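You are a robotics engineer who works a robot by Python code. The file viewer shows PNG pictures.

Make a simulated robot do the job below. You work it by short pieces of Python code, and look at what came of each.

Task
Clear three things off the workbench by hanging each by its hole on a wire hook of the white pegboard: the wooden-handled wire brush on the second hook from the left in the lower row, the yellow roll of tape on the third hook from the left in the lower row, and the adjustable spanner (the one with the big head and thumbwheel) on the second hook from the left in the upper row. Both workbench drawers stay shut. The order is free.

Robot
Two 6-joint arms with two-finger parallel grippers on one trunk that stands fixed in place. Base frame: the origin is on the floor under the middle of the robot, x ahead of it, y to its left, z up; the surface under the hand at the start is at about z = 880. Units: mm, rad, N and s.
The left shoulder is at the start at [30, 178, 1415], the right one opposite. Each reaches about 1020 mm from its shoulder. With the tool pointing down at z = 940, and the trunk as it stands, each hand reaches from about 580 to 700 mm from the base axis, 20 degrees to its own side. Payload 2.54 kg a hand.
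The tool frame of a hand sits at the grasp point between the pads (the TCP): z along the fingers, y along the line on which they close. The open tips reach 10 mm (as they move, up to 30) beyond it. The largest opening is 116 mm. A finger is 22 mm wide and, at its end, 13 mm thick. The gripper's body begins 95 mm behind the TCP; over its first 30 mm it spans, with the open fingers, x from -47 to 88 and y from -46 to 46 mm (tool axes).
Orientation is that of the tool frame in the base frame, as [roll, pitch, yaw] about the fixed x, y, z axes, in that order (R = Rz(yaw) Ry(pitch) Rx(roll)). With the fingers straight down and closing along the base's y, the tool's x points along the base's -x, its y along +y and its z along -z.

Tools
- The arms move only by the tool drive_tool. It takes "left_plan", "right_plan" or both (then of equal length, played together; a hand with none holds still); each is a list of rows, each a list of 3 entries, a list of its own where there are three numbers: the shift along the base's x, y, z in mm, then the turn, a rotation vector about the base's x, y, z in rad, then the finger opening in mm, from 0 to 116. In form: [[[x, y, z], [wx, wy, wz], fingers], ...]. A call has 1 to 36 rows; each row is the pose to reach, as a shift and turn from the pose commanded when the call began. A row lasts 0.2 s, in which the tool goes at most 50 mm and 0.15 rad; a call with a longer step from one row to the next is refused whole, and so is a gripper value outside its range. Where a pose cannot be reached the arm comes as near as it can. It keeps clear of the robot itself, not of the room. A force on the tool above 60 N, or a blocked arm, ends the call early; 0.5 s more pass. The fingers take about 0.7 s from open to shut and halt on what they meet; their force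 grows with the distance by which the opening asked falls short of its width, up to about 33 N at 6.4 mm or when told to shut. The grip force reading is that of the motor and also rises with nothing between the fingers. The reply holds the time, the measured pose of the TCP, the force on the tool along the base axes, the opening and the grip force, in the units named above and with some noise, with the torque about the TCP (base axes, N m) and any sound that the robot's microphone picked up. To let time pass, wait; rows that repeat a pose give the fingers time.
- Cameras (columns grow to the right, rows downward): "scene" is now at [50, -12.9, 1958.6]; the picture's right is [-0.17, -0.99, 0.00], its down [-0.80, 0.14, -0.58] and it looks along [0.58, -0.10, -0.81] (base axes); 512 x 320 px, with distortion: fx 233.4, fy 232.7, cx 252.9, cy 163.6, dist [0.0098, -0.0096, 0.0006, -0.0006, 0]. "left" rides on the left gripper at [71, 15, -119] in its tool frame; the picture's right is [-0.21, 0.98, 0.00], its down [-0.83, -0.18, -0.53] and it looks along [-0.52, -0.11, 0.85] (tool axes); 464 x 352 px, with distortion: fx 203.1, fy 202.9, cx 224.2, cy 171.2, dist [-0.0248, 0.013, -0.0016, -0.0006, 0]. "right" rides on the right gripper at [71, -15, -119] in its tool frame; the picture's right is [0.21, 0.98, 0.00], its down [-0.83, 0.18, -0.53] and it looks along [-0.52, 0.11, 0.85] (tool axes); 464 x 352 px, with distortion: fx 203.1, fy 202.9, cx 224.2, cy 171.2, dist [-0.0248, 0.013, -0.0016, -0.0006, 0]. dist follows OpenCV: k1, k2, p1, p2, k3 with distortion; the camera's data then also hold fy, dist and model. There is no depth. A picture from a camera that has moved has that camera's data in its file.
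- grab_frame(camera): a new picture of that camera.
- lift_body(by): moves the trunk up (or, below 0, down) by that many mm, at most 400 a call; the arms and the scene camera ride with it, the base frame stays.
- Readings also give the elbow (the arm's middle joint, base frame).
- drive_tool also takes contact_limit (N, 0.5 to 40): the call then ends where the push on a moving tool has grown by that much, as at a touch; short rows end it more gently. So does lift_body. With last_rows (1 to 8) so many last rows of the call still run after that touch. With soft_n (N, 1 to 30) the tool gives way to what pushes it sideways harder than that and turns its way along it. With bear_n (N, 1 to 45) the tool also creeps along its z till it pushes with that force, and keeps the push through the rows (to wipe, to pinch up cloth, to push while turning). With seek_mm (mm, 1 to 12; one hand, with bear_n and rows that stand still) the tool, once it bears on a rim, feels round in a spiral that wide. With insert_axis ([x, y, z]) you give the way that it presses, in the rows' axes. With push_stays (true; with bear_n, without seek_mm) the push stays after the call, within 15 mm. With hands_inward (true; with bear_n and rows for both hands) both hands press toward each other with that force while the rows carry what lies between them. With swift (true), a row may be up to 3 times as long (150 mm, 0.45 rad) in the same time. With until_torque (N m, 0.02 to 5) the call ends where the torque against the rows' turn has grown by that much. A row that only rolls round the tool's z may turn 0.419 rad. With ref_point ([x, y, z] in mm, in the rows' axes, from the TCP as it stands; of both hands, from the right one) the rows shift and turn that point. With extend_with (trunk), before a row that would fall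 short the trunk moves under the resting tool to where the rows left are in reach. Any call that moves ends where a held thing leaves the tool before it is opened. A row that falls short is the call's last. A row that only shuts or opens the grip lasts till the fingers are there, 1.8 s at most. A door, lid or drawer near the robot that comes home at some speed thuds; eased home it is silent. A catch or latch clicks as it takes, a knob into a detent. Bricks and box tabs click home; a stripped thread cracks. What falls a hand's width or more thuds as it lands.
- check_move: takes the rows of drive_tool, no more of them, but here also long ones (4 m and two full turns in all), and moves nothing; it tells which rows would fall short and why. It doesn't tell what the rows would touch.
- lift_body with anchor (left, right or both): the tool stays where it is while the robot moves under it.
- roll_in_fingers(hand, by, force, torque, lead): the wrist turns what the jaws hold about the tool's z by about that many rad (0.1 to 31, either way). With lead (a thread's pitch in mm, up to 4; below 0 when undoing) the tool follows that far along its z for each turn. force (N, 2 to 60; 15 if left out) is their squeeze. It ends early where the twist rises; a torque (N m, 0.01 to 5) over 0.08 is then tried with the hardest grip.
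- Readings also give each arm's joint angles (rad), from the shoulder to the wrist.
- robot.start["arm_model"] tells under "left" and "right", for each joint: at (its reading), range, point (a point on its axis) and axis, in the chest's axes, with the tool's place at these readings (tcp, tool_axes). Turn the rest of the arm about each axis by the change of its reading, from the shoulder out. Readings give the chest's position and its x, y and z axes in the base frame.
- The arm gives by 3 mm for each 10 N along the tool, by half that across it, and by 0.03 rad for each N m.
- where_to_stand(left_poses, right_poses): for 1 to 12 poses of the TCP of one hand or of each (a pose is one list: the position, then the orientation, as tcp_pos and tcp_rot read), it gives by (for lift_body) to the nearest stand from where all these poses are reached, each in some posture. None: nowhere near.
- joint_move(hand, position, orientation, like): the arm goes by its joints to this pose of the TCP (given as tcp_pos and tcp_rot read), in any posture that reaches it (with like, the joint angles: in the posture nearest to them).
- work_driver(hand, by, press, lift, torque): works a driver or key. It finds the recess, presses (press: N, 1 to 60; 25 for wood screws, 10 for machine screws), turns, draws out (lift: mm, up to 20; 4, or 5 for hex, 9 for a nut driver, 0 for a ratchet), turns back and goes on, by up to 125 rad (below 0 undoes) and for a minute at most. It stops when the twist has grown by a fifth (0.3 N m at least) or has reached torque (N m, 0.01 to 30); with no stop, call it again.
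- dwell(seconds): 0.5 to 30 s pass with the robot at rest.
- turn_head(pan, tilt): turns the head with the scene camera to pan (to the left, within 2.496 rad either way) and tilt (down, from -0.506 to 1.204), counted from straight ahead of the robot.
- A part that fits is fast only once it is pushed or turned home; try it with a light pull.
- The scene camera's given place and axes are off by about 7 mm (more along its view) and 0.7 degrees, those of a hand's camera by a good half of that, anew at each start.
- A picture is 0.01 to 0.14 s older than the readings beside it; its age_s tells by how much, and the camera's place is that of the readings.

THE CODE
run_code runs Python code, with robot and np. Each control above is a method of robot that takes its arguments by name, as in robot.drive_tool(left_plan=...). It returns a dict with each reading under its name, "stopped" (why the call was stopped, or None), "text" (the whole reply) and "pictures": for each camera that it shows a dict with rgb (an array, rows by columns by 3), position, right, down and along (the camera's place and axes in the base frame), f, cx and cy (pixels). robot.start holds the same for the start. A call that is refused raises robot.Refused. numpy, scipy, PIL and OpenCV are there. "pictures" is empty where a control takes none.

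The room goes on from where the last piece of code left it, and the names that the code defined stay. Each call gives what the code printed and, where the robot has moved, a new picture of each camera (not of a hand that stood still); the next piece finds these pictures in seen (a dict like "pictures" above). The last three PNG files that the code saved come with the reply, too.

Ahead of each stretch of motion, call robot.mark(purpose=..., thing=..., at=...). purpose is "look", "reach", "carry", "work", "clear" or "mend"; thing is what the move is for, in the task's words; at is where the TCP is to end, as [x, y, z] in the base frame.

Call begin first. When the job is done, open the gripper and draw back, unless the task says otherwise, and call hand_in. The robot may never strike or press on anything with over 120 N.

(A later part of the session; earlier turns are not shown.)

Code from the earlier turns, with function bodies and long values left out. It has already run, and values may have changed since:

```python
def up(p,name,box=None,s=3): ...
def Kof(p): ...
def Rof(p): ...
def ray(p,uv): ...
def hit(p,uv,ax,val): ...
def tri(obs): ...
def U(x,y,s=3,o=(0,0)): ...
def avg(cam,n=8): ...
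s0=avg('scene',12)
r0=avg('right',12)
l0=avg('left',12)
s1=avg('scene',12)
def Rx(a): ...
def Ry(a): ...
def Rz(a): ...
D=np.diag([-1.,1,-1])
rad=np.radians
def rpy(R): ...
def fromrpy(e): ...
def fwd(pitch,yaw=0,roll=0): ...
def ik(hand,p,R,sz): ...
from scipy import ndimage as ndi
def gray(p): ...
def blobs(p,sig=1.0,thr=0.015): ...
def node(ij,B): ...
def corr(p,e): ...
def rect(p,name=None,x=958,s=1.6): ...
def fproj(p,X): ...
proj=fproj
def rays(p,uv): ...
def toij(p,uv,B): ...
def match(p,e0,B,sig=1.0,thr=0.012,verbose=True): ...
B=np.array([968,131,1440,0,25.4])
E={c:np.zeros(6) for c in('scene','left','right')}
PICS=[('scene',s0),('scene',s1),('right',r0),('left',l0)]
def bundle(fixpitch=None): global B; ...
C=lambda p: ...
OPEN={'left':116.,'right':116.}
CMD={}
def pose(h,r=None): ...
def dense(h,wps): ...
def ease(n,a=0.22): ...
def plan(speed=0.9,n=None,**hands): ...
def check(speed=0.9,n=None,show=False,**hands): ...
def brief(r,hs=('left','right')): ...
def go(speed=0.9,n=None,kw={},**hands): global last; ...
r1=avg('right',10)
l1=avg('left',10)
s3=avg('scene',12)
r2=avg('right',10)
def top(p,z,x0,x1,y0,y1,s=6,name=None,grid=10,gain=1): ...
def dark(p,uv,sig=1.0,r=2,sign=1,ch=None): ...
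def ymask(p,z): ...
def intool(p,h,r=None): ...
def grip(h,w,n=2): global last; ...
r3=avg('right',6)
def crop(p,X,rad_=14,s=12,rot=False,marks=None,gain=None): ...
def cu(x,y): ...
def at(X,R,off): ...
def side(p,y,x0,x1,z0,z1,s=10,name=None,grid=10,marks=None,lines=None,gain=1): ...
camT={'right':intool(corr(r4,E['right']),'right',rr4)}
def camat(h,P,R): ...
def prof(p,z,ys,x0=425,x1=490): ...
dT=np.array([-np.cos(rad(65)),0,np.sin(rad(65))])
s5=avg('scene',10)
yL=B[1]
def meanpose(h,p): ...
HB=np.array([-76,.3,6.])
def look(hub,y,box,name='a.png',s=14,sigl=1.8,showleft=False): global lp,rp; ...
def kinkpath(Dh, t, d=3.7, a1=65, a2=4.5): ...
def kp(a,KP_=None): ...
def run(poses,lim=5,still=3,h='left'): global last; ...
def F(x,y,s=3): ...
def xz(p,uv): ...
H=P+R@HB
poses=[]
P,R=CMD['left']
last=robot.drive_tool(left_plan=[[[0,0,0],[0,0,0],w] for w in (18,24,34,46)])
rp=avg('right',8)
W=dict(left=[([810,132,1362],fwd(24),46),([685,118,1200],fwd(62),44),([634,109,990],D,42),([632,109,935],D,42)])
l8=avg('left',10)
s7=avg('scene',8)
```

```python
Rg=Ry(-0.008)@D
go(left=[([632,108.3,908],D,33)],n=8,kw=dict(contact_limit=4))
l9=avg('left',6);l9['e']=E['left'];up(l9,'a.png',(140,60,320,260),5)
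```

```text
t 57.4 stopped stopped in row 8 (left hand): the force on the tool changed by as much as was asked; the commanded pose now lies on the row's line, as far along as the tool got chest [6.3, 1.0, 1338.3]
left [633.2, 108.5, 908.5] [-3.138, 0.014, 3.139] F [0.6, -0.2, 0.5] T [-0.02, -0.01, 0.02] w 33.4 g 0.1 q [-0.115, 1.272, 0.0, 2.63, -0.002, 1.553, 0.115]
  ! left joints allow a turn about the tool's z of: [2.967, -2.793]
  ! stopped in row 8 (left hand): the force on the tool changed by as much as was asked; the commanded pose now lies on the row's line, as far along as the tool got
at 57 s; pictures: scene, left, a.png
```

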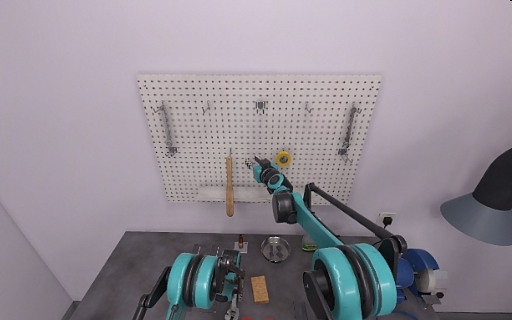

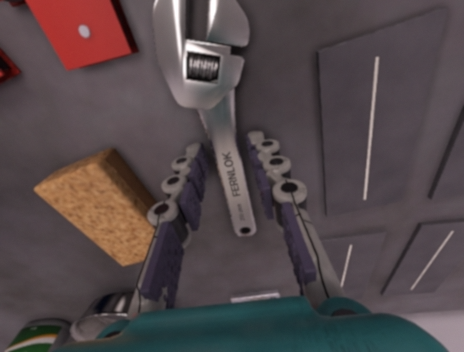

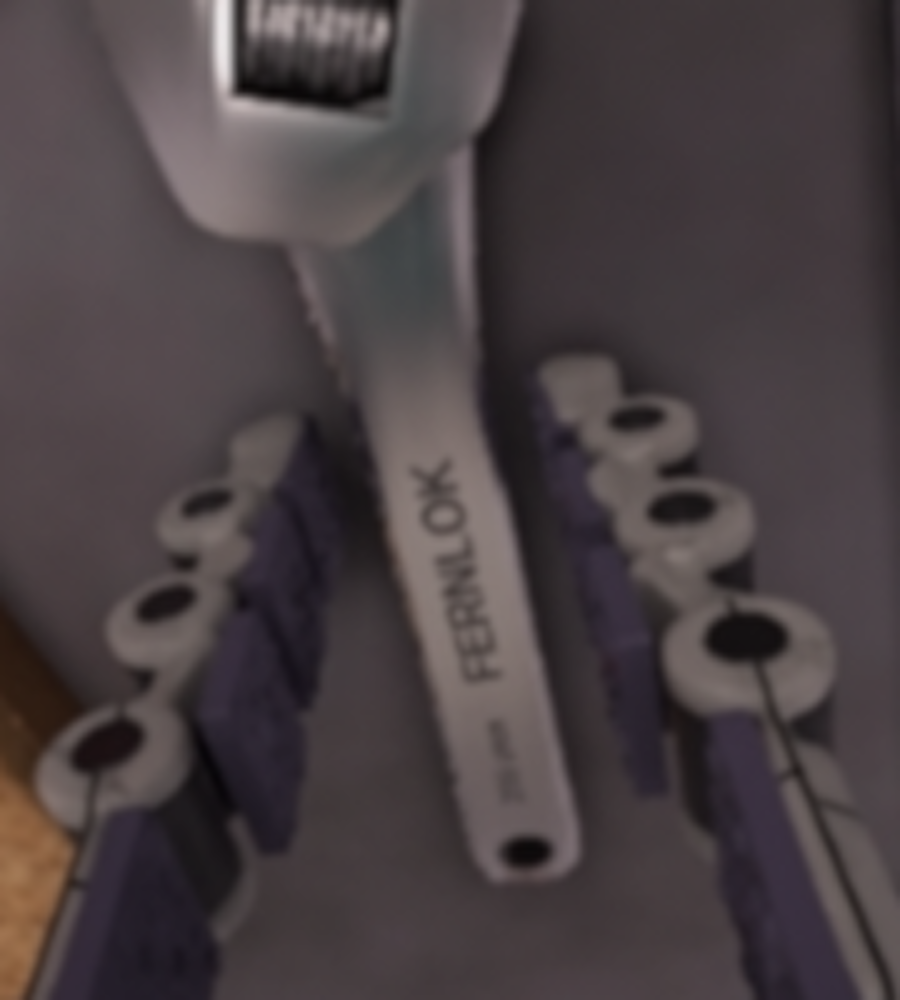

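```python
P,R=CMD['left']
last=robot.drive_tool(left_plan=[[[0,0,.8],[0,0,0],26],[[0,0,.8],[0,0,0],0],[[0,0,.8],[0,0,0],0]]);OPEN['left']=0.;brief(last,['left']);CMD['left']=pose('left')
l10=avg('left',8);ll10=last;l10['e']=E['left'];hs=dark(l10,(244.7,230),sig=2,ch=0,r=5);print(hs,[hit(camT['left'],hs,2,z) for z in (18,20,22)])
assert last['left_grip_width']>15
yU=B[1]+3*25.4;HS=np.array([-92,0,23.])
robot.mark(purpose='carry',thing='adjustable spanner',at=at([945,yU,1622],fwd(6),HS).tolist())
last=robot.lift_body(by=130);brief(last)
for h in OPEN: CMD[h]=(CMD[h][0]+[0,0,130],CMD[h][1])
l11=avg('left',8);print(dark(l11,hs,sig=2,ch=0,r=8))
r10=avg('right',16);match(r10,E['right'],B,sig=2.2);PICS.append(('right',r10))
s8=avg('scene',10);match(s8,E['scene'],B)
side(C(r10),yU,860,990,1600,1670,name='a.png',gain=1.2);up(l11,'b.png',(140,0,320,260),4)
```

```text
t 58.6 stopped None chest [6.2, 0.9, 1338.3]
left [631.5, 107.3, 910.6] [-3.139, 0.011, 3.14] F [0.2, 0.1, 0.7] T [0.02, 0.03, 0.02] w 20.9 g 32.8 q [-0.117, 1.271, 0.0, 2.628, 0.0, 1.555, 0.115]
  ! left joints allow a turn about the tool's z of: [2.967, -2.793]
[244.25 229.6 ] [array([-88.245,  -0.737,  18.   ]), array([-90.508,  -0.941,  20.   ]), array([-92.77 ,  -1.145,  22.   ])]
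t 60.9 stopped None chest [6.2, 0.5, 1468.4]
left [632.2, 108.0, 1040.3] [-3.139, 0.011, 3.14] F [0.7, 0.5, -2.5] T [-0.01, -0.06, 0.01] w 20.9 g 33.2 q [-0.117, 1.271, 0.0, 2.63, 0.0, 1.553, 0.115]
right [914.9, 33.1, 1539.6] [-3.123, 1.414, -2.724] F [0.1, 0.4, 0.1] T [0.02, 0.04, -0.02] w 32.0 g 0.0 q [-0.176, 0.836, 0.0, 1.958, 0.958, 0.267, -0.981]
[243.2 230.3]
n 150 off [-0.037  0.043] rms 0.42 e [ 0.248  0.087 -0.737] [-0.134 -0.137  0.226]
n 580 off [-0.002 -0.008] rms 0.16 e [-3.143  0.41   7.903] [ 0.073 -0.108  0.094]
at 61 s; pictures: scene, right, left, a.png, b.png
```

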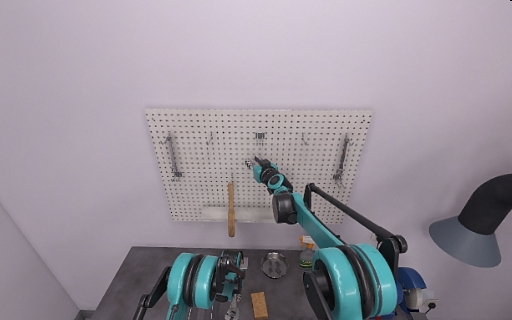

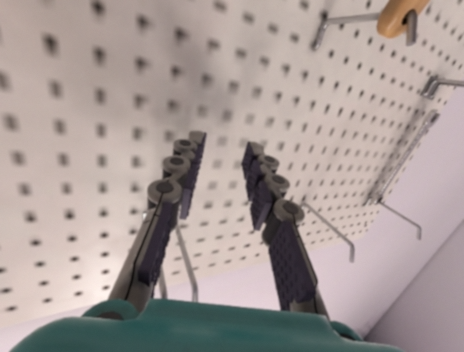

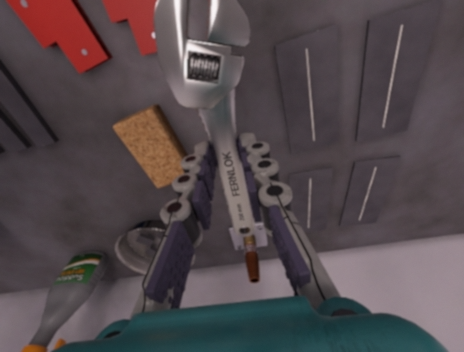

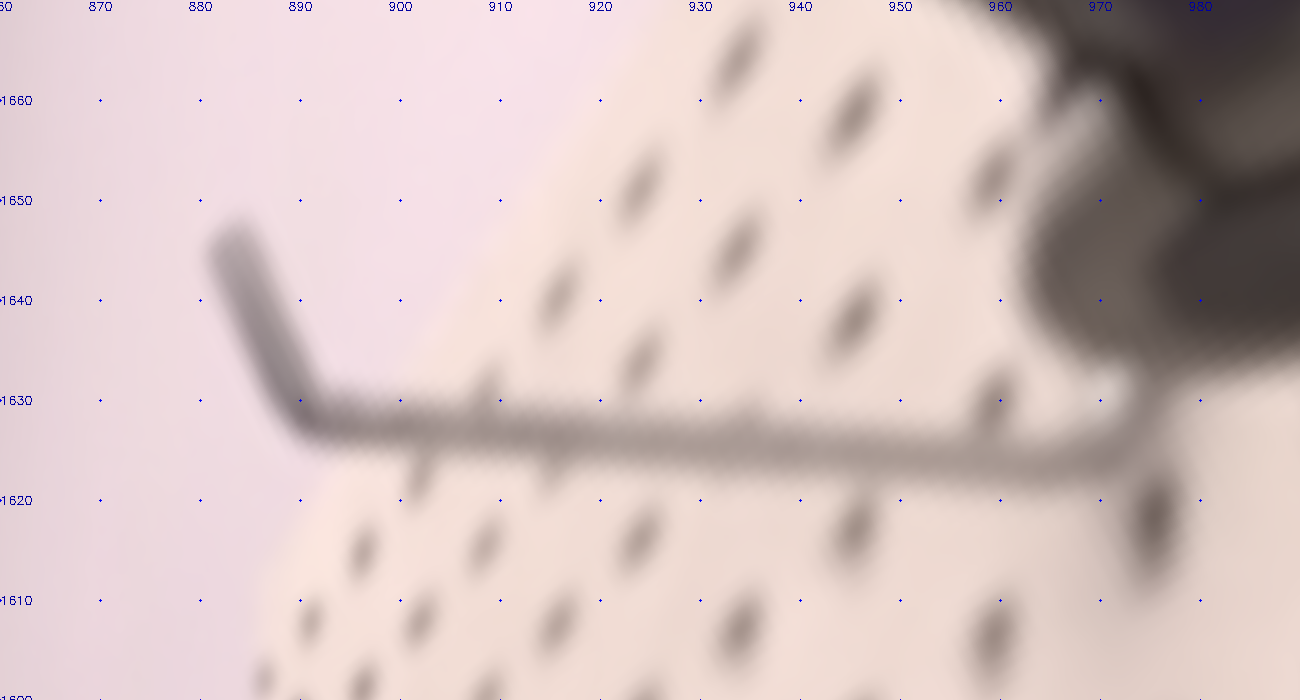

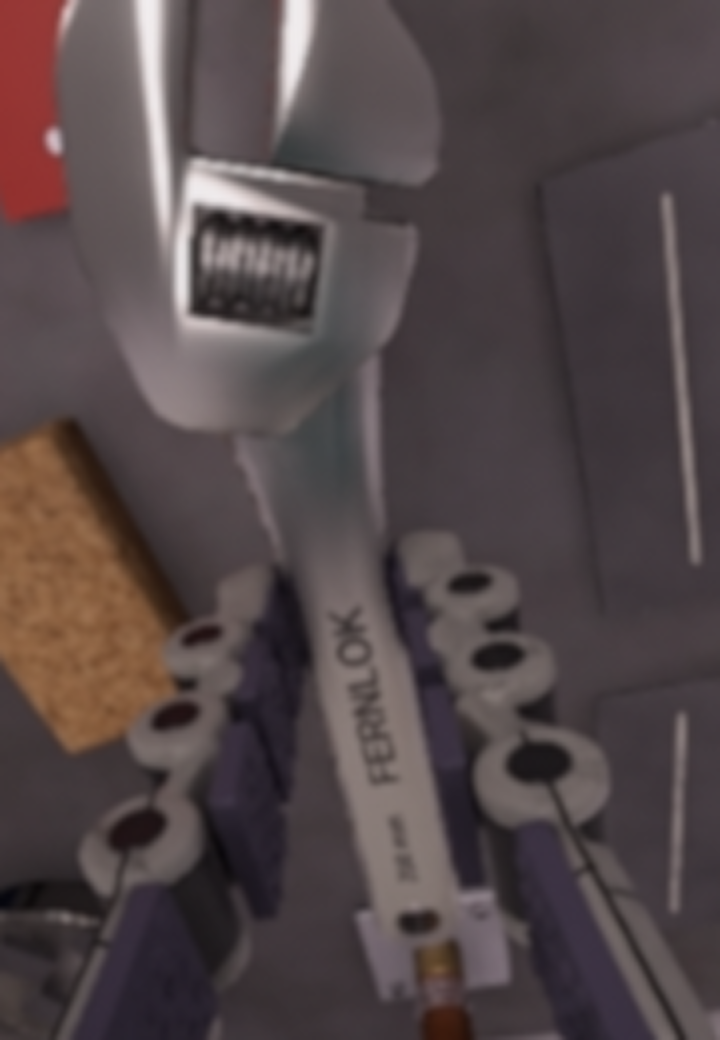

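```python
KU=np.array([891,yU,1628.]);TU=KU+20.4*dT;HS=np.array([-92,-1,24.]);R1=fwd(54)
Pf=at(TU+13*dT+[.7,0,0],R1,HS)
W=dict(left=[([660,165,1330],fwd(74),0),(Pf+[-45,-4,-45],fwd(56),0),(Pf,R1,0)])
check(**W,speed=.75);print(ik('left',Pf,R1,1470))
go(**W,speed=.75)
lp=avg('left',12);rp=avg('right',16);match(lp,E['left'],B,sig=1.8);match(rp,E['right'],B,sig=2.2);l12=lp;r11=rp
hs2=dark(lp,hs,sig=2,ch=0,r=4);P,R=pose('left');print(hs2,'hole by arm',P+R@HS,'cmd',TU+13*dT+[.7,0,0])
print([hit(C(lp),hs2,0,x) for x in (872,875,878)])
side(C(rp),yU,850,910,1615,1680,s=14,name='a.png',grid=5,gain=1.2);up(lp['rgb'][::-1,::-1],'b.png',(165,70,275,170),8);up(rp['rgb'][::-1,::-1],'c.png',(20,20,180,160),6)
```

```text
rows 22 every row is in reach
[  0.054   0.584   1.396   0.039   0.944  -0.066 624.879]
t 65.9 stopped None chest [5.8, 0.4, 1469.0]
left [789.7, 212.1, 1625.9] [3.141, 0.63, 3.134] F [0.4, 0.4, -2.8] T [0.02, 0.01, -0.01] w 20.9 g 33.1 q [0.054, 0.562, 0.0, 1.395, 0.042, 0.939, -0.073]
  ! left joints allow a turn about the tool's z of: [2.793, -2.967]
n 363 off [-0.026  0.026] rms 0.32 e [-2.554  1.485 -1.331] [-0.08   0.163  0.062]
n 151 off [0.085 0.025] rms 0.41 e [-2.088 -0.278  1.084] [-0.243 -0.048  0.245]
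[244.5 230. ] hole by arm [ 878.168  210.442 1660.708] cmd [ 877.585  210.045 1658.271]
[array([ 872.   ,  211.341, 1661.572]), array([ 875.   ,  211.13 , 1661.292]), array([ 878.   ,  210.92 , 1661.013])]
at 66 s; pictures: scene, left, a.png, b.png, c.png
```

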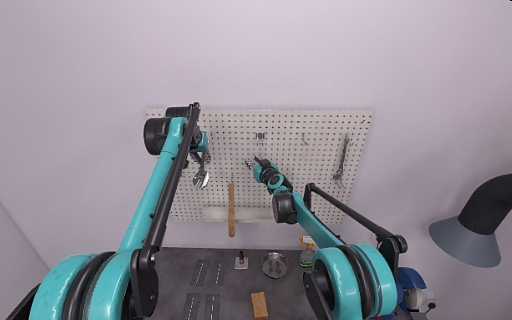

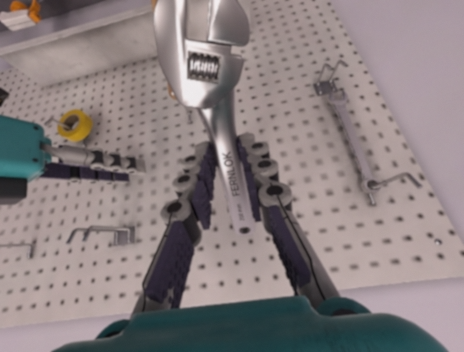

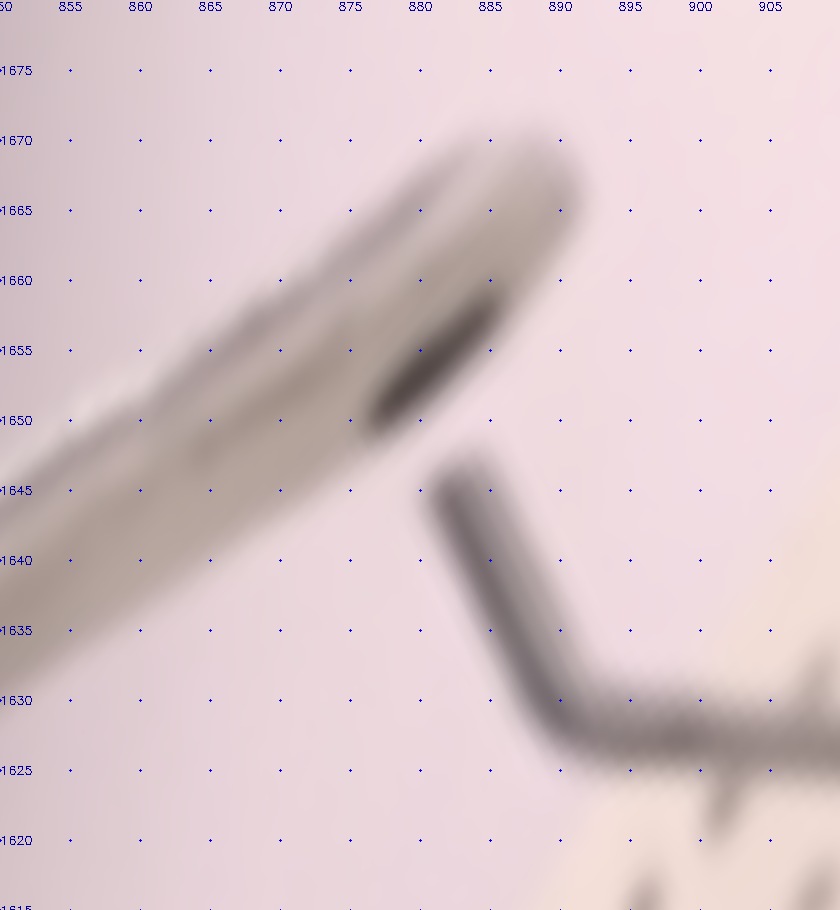

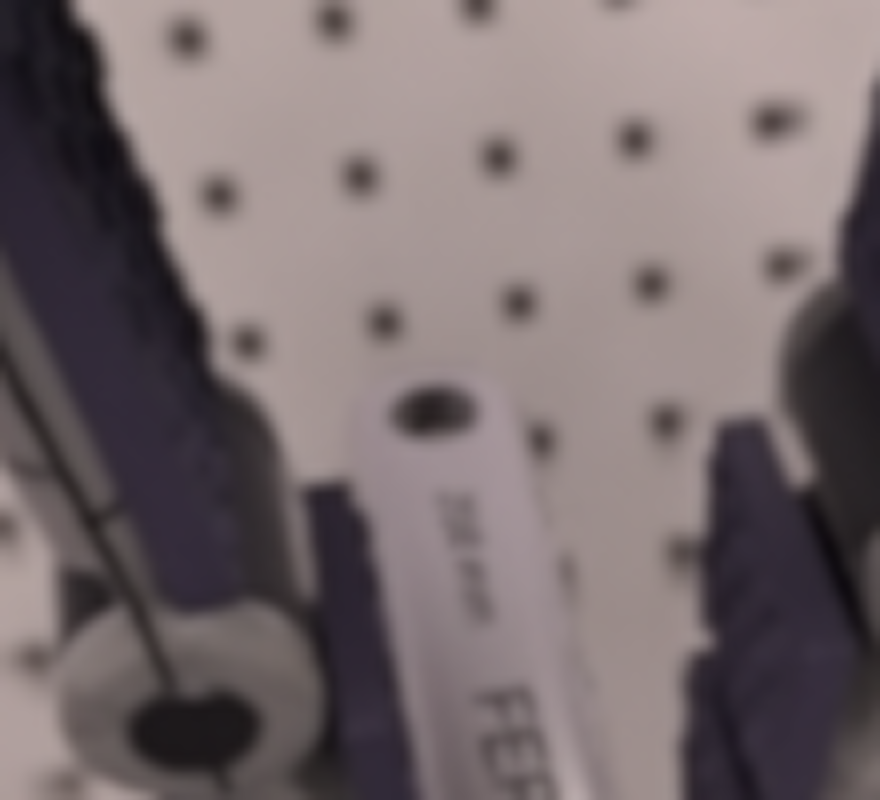

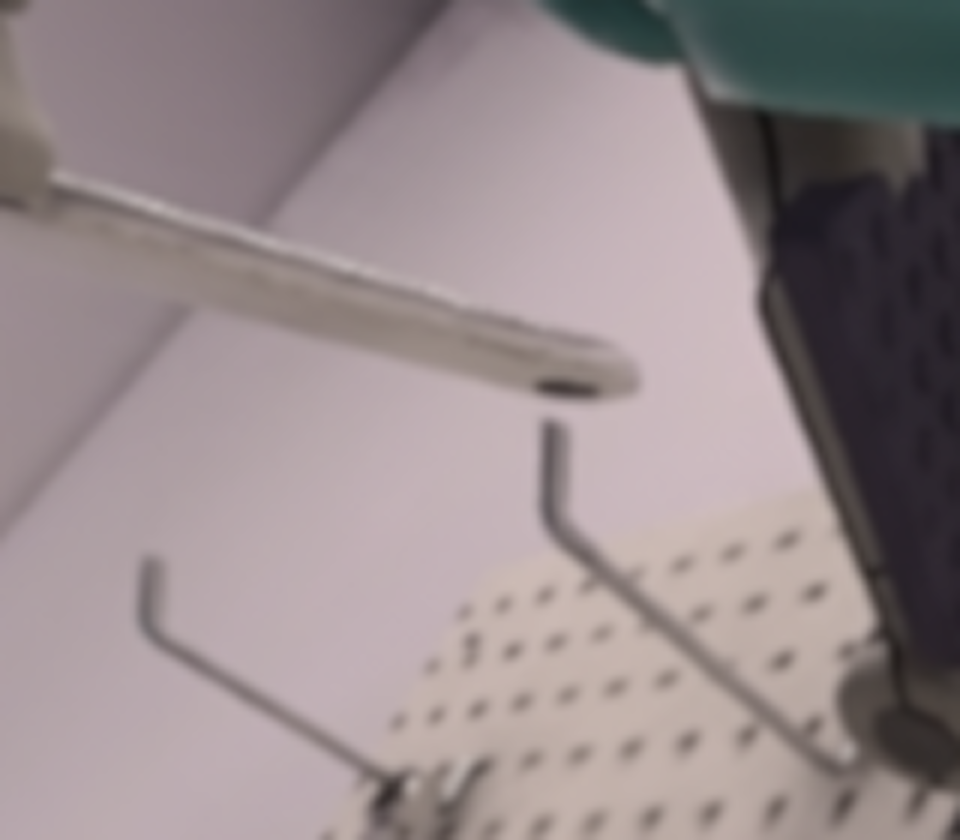

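```python
c=C(l12);HC=(np.array([879.2,211,1657.6])-c['position'])@Rof(c);hpx=hs2;TH=7;WT=2.6;HS=np.array([-92.5,-.2,25.5])
pts_=[(31,54,.8),(28,54,0),(25,54,0),(22,53.5,0),(19,53,0),(16,52,0),(13,51,0),(10.5,50,0),(8.5,49,0),(7.5,48.5,0)]
run([(at(KU+s*dT+[dx,0,0],fwd(a),HS),fwd(a)) for s,a,dx in pts_],lim=3.5,still=0)
Hv=look(HS,yU,(860,920,1605,1665),showleft=True);print('target',KU+7.5*dT)
KS=kinkpath(9.5,7);print(KS)
```

```text
t 68.8 stopped None chest [6.0, 0.5, 1469.0]
left [803.5, 212.7, 1590.6] [3.14, 0.727, 3.136] F [0.3, 0.0, -2.9] T [-0.01, -0.02, 0.01] w 20.9 g 32.8 q [0.056, 0.525, 0.0, 1.562, 0.052, 0.84, -0.082]
  ! left joints allow a turn about the tool's z of: [2.793, -2.967]
contact force in tool axes [-0.025  0.001  0.424]
n 347 off [-0.087 -0.084] rms 0.35 e [-1.306  4.203 -1.451] [-0.027  0.213 -0.044]
n 152 off [0.089 0.023] rms 0.41 e [-2.087 -0.278  0.958] [-0.235 -0.061  0.24 ]
hole by arm [ 889.559  212.059 1633.025] cmd [ 887.83   210.045 1634.797] pitch 48.34588660292267
hole by left cam [ 888.323  211.742 1633.468] hole px [243.6 230.1] ref [244.5 230. ]
target [ 887.83   210.045 1634.797]
[[ 8.    65.    -3.381  7.25   5.8  ]
 [ 7.    65.    -2.958  6.344  5.8  ]
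 [ 6.    65.    -2.536  5.438  5.8  ]
 [ 5.    65.    -2.113  4.532  5.8  ]
 [ 4.    60.    -1.686  3.645  5.148]
 [ 3.    52.5   -1.237  2.832  4.314]
 [ 2.    46.25  -0.671  2.126  3.829]
 [ 1.    40.5   -0.029  1.506  3.547]
 [ 0.    34.75   0.665  0.958  3.467]
 [-1.    29.     1.421  0.5    3.547]
 [-2.    23.25   2.227  0.116  3.829]
 [-3.    17.     3.086 -0.167  4.314]
 [-4.     9.5    4.005 -0.302  5.148]
 [-5.     4.5    4.985 -0.392  5.8  ]
 [-6.     4.5    5.982 -0.471  5.8  ]
 [-7.     4.5    6.978 -0.549  5.8  ]
 [-8.     4.5    7.975 -0.628  5.8  ]]
at 69 s; pictures: scene, left, a.png, b.png
```

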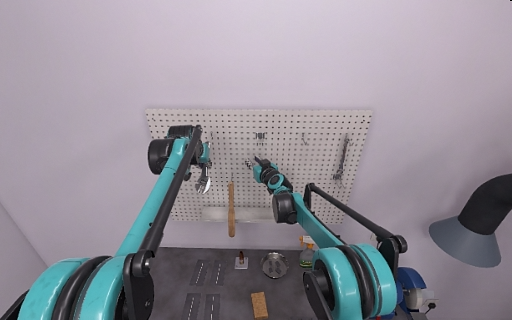

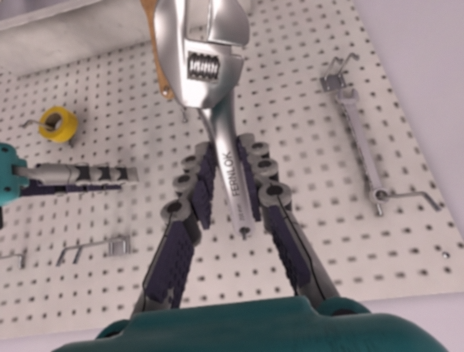

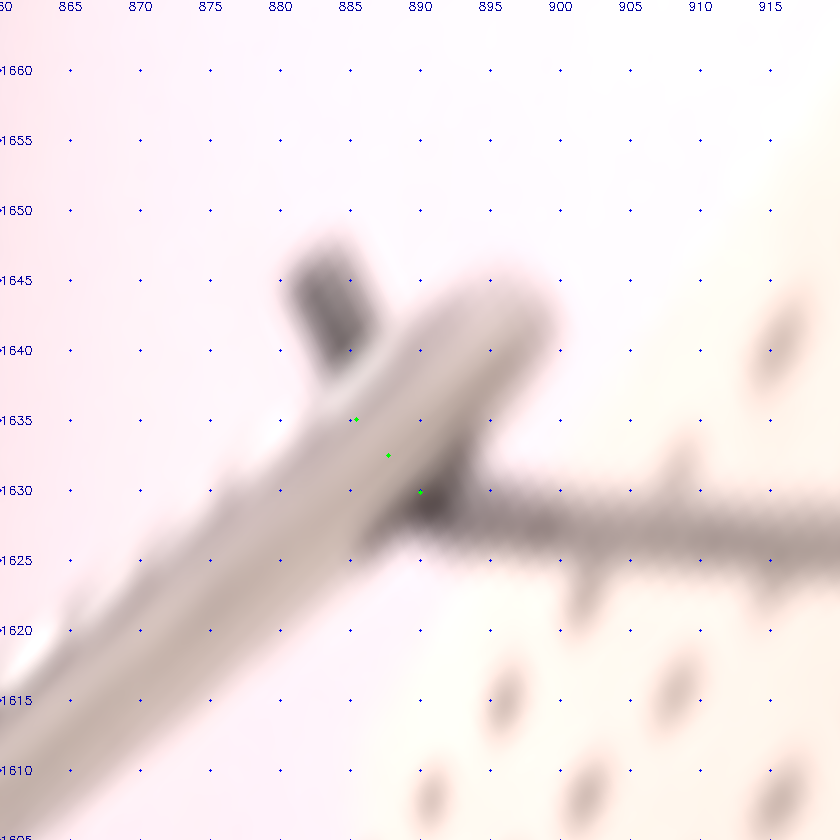

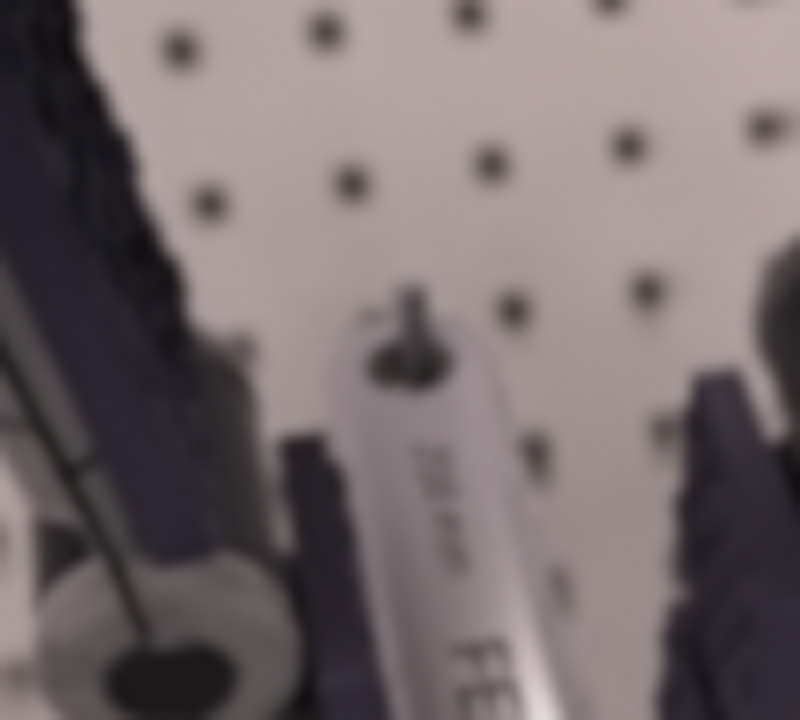

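```python
off=np.array([0,-.7,.5]);dS=np.array([np.cos(rad(3.8)),0,-np.sin(rad(3.8))])
poses=[(at(KU+np.array([-1.8,0,4.2])+off,fwd(46.5),HS),fwd(46.5))]
for a in (44,41,38,35,32,29,26,23): poses.append((at(KU+kp(a,KS)+off,fwd(a),HS),fwd(a)))
for s,a,y in ((4.5,20,0),(8,17.5,.2),(12,15,.4),(17,13,.7),(22,11,1),(27,9.5,1.3),(32,8,1.6),(37,6.5,1.8),(42,5.3,2),(46,4.5,2),(48,4,2)):
    Rn=fwd(a,y);poses.append((at(KU+s*dS+off*[1,1,max(-1,1-s/20)],Rn,HS),Rn))
print(ik('left',*poses[-1],1470))
run(poses,lim=6,still=3)
Hv=look(HS,yU,(875,985,1570,1660),s=9)
up(lp['rgb'][::-1,::-1],'b.png')
```

```text
[  0.035   0.797   2.105  -0.005   0.07    0.005 539.74 ]
t 74.8 stopped None chest [6.3, 0.4, 1469.0]
left [908.4, 208.9, 1533.7] [3.105, 1.5, 3.141] F [0.6, 0.7, -2.6] T [0.0, 0.08, 0.01] w 20.9 g 33.3 q [0.035, 0.773, 0.0, 2.11, 0.009, 0.065, -0.012]
  ! left joints allow a turn about the tool's z of: [3.142, -3.142]
contact force in tool axes [-0.042  0.678  0.623]
n 108 off [-0.04  -0.003] rms 0.45 e [-1.389  3.96   0.563] [ 0.111  0.092 -0.043]
n 113 off [0.076 0.026] rms 0.45 e [-2.098 -0.236  1.072] [-0.226 -0.043  0.235]
hole by arm [ 940.37   209.614 1624.165] cmd [ 938.894  209.345 1624.319] pitch 4.053610733489783
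hole by left cam [ 941.059  209.836 1624.642] hole px [244.3 230.2] ref [244.5 230. ]
at 75 s; pictures: scene, left, a.png, b.png
```

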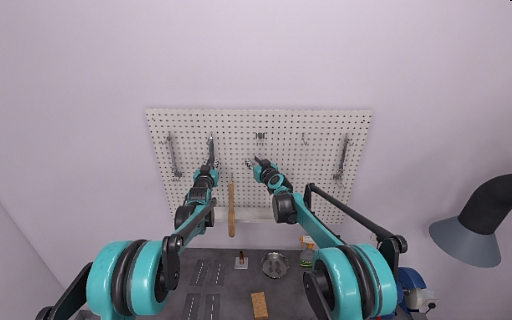

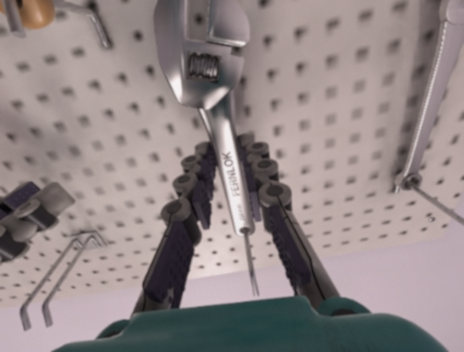

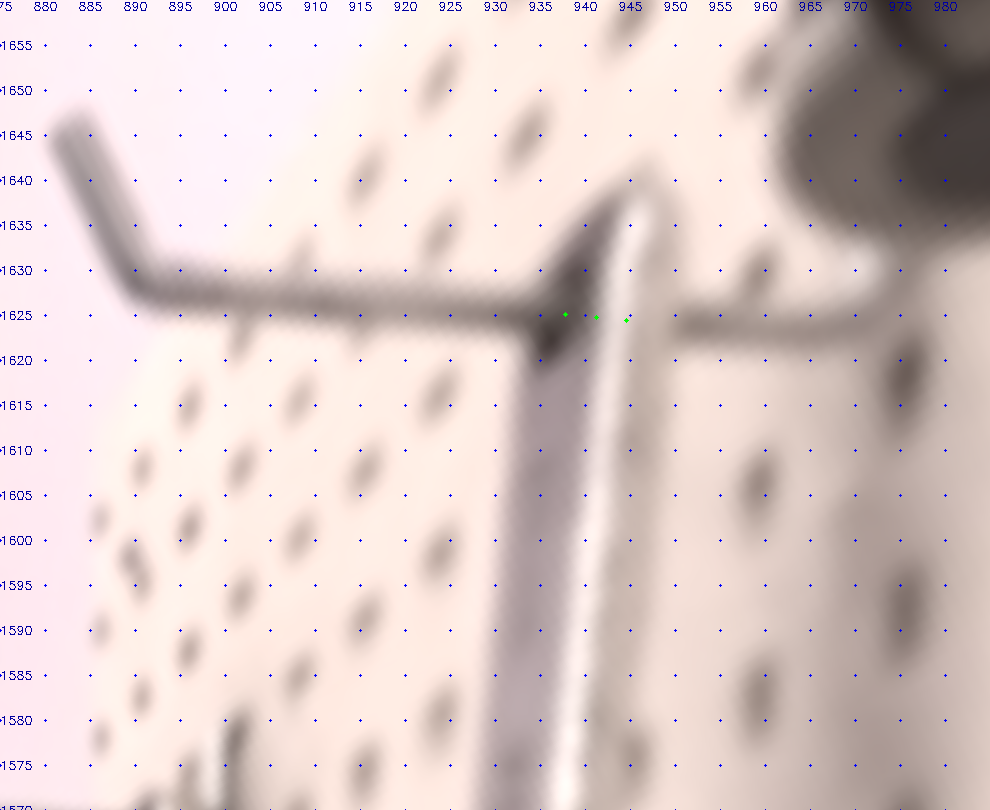

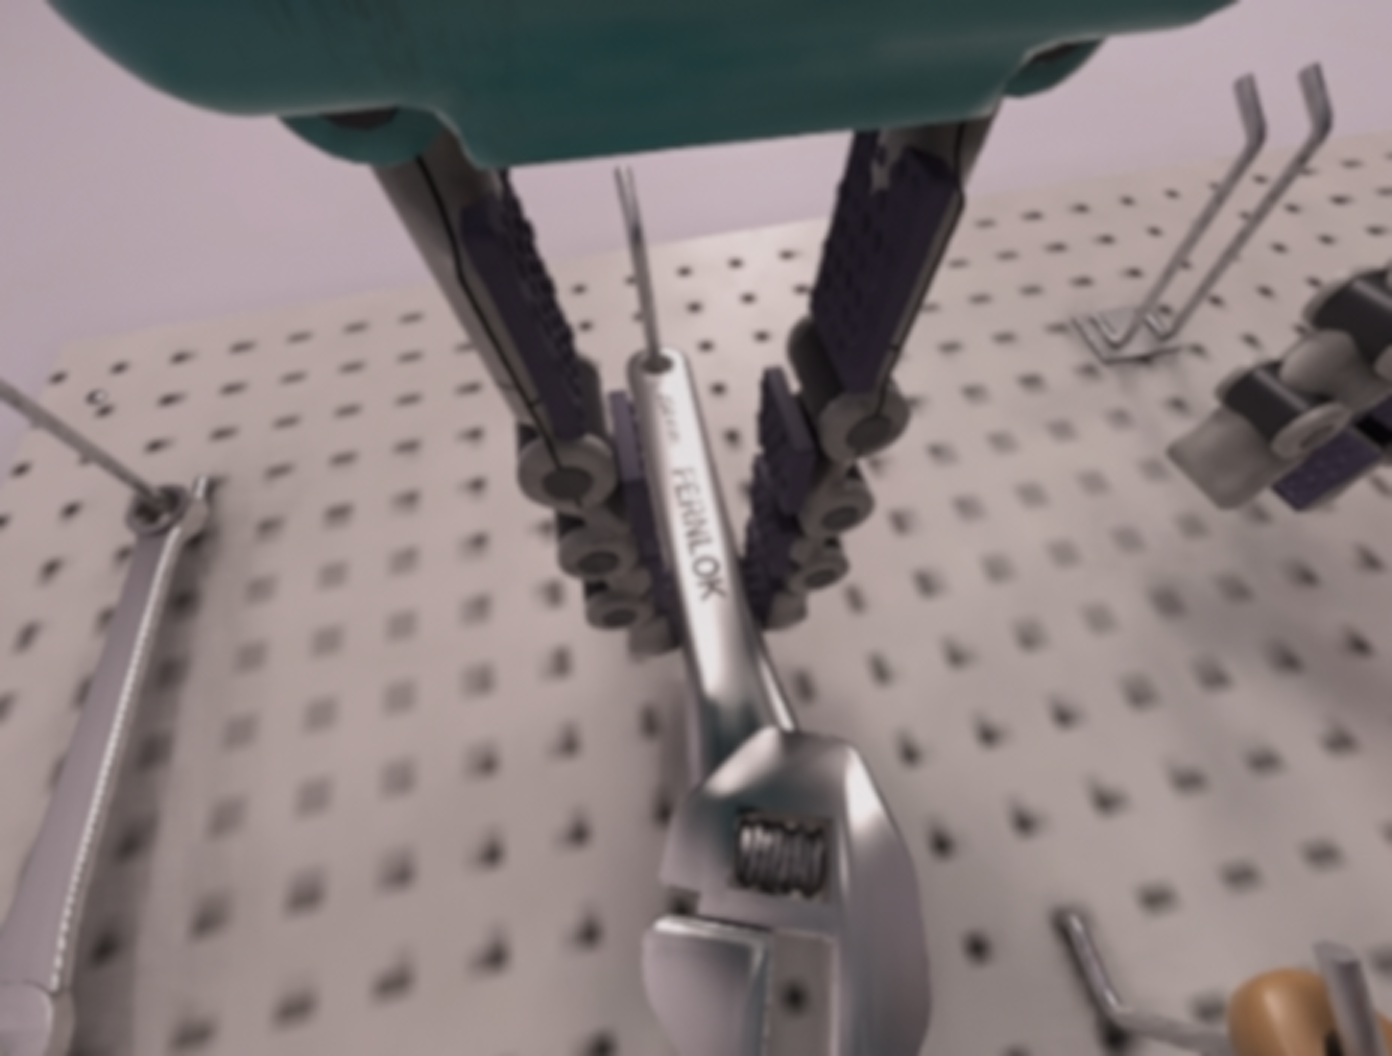

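```python
P,R=CMD['left'];H=P+R@HS
poses=[(at(H+[0,0,-dz],fwd(a,2),HS),fwd(a,2)) for dz,a in ((.7,3.3),(1.4,2.6),(2.1,2),(2.8,2),(3.5,2))]
run(poses,lim=2.5,still=1)
robot.mark(purpose='clear',thing='adjustable spanner',at=[720,230,1540])
last=robot.drive_tool(left_plan=[[[0,0,0],[0,0,0],w] for w in (19,25,36,50)]);OPEN['left']=50.;brief(last,['left'])
rp=avg('right',8);match(rp,E['right'],B,sig=2.2);side(C(rp),yU,875,985,1570,1660,s=9,name='a.png',grid=5,gain=1.1)
W=dict(left=[([830,208,1533],fwd(8,2),60),([720,250,1530],fwd(25,5),90)],right=[([850,5,1540],fwd(16,18),40),([720,-170,1530],fwd(25,0),90)])
check(**W,speed=.6)
```

```text
t 76.6 stopped stopped in row 6 (left hand): the force on the tool changed by as much as was asked; the commanded pose now lies on the row's line, as far along as the tool got chest [6.1, 0.4, 1469.0]
left [911.4, 209.7, 1531.1] [-3.1, 1.54, -3.066] F [0.6, 0.7, 1.4] T [0.02, 0.03, -0.01] w 20.9 g 32.4 q [0.037, 0.799, 0.0, 2.129, 0.028, 0.028, -0.026]
  ! left joints allow a turn about the tool's z of: [3.491, -3.491]
  ! stopped in row 6 (left hand): the force on the tool changed by as much as was asked; the commanded pose now lies on the row's line, as far along as the tool got
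contact force in tool axes [-4.018  0.674  0.5  ]
t 78.0 stopped None chest [5.9, 0.4, 1469.0]
left [911.3, 210.1, 1530.8] [-3.083, 1.535, -3.049] F [0.1, -0.2, 0.0] T [-0.02, -0.01, 0.01] w 50.3 g 0.1 q [0.037, 0.799, 0.0, 2.128, 0.03, 0.031, -0.028]
  ! left joints allow a turn about the tool's z of: [3.491, -3.491]
n 116 off [0.076 0.021] rms 0.46 e [-2.113 -0.249  1.017] [-0.223 -0.053  0.24 ]
rows 13 every row is in reach
at 78 s; pictures: scene, left, a.png
```

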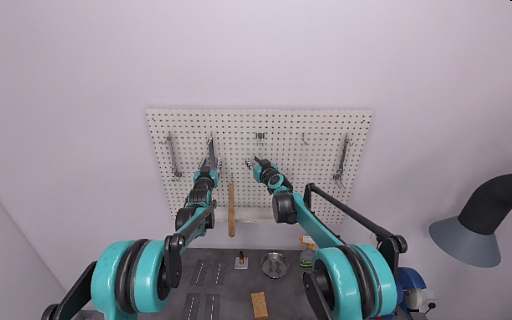

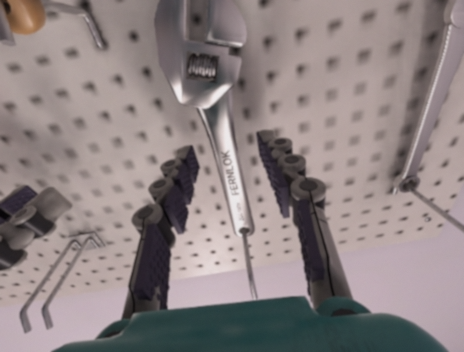

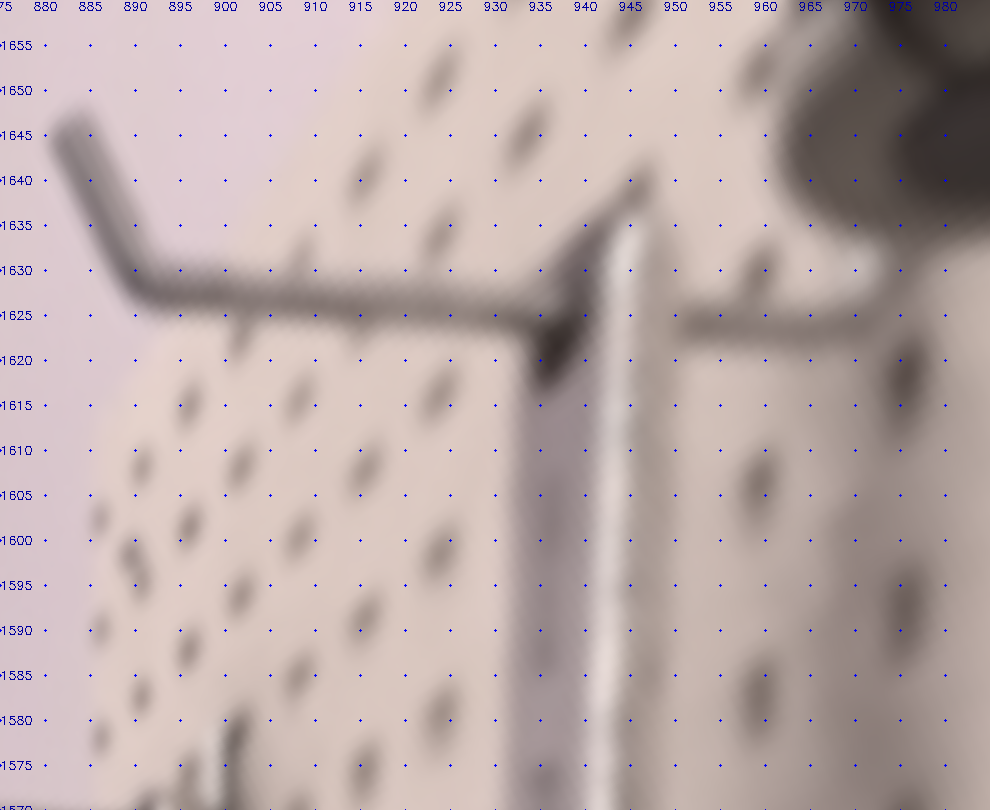

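```python
W=dict(left=[([830,209,1532],fwd(8,2),60),([730,230,1510],fwd(25,5),90)],right=[([850,0,1536],fwd(16,22),40),([740,-110,1490],fwd(32,22),90)])
check(**W,speed=.6);go(**W,speed=.6)
sF=avg('scene',8);rF=avg('right',8);lF=avg('left',8)
up(sF,'a.png');up(rF['rgb'][::-1,::-1],'b.png');up(lF['rgb'][::-1,::-1],'c.png')
```

```text
rows 11 every row is in reach
t 81.4 stopped None chest [4.2, -0.4, 1468.4]
left [728.6, 230.7, 1510.9] [-3.141, 1.133, -3.055] F [-1.2, 0.4, 1.1] T [-0.02, -0.02, -0.03] w 88.6 g 0.1 q [0.068, 0.312, 0.0, 2.187, -0.042, 0.433, 0.047]
right [738.0, -111.3, 1493.9] [-3.129, 1.013, -2.75] F [-0.3, 0.2, 0.7] T [0.01, 0.0, 0.01] w 90.3 g 0.0 q [0.019, 0.384, 0.0, 2.131, 0.559, 0.668, -0.681]
  ! left joints allow a turn about the tool's z of: [2.967, -2.967]
  ! right joints allow a turn about the tool's z of: [3.665, -2.269]
at 81 s; pictures: scene, right, left, a.png, b.png, c.png
```

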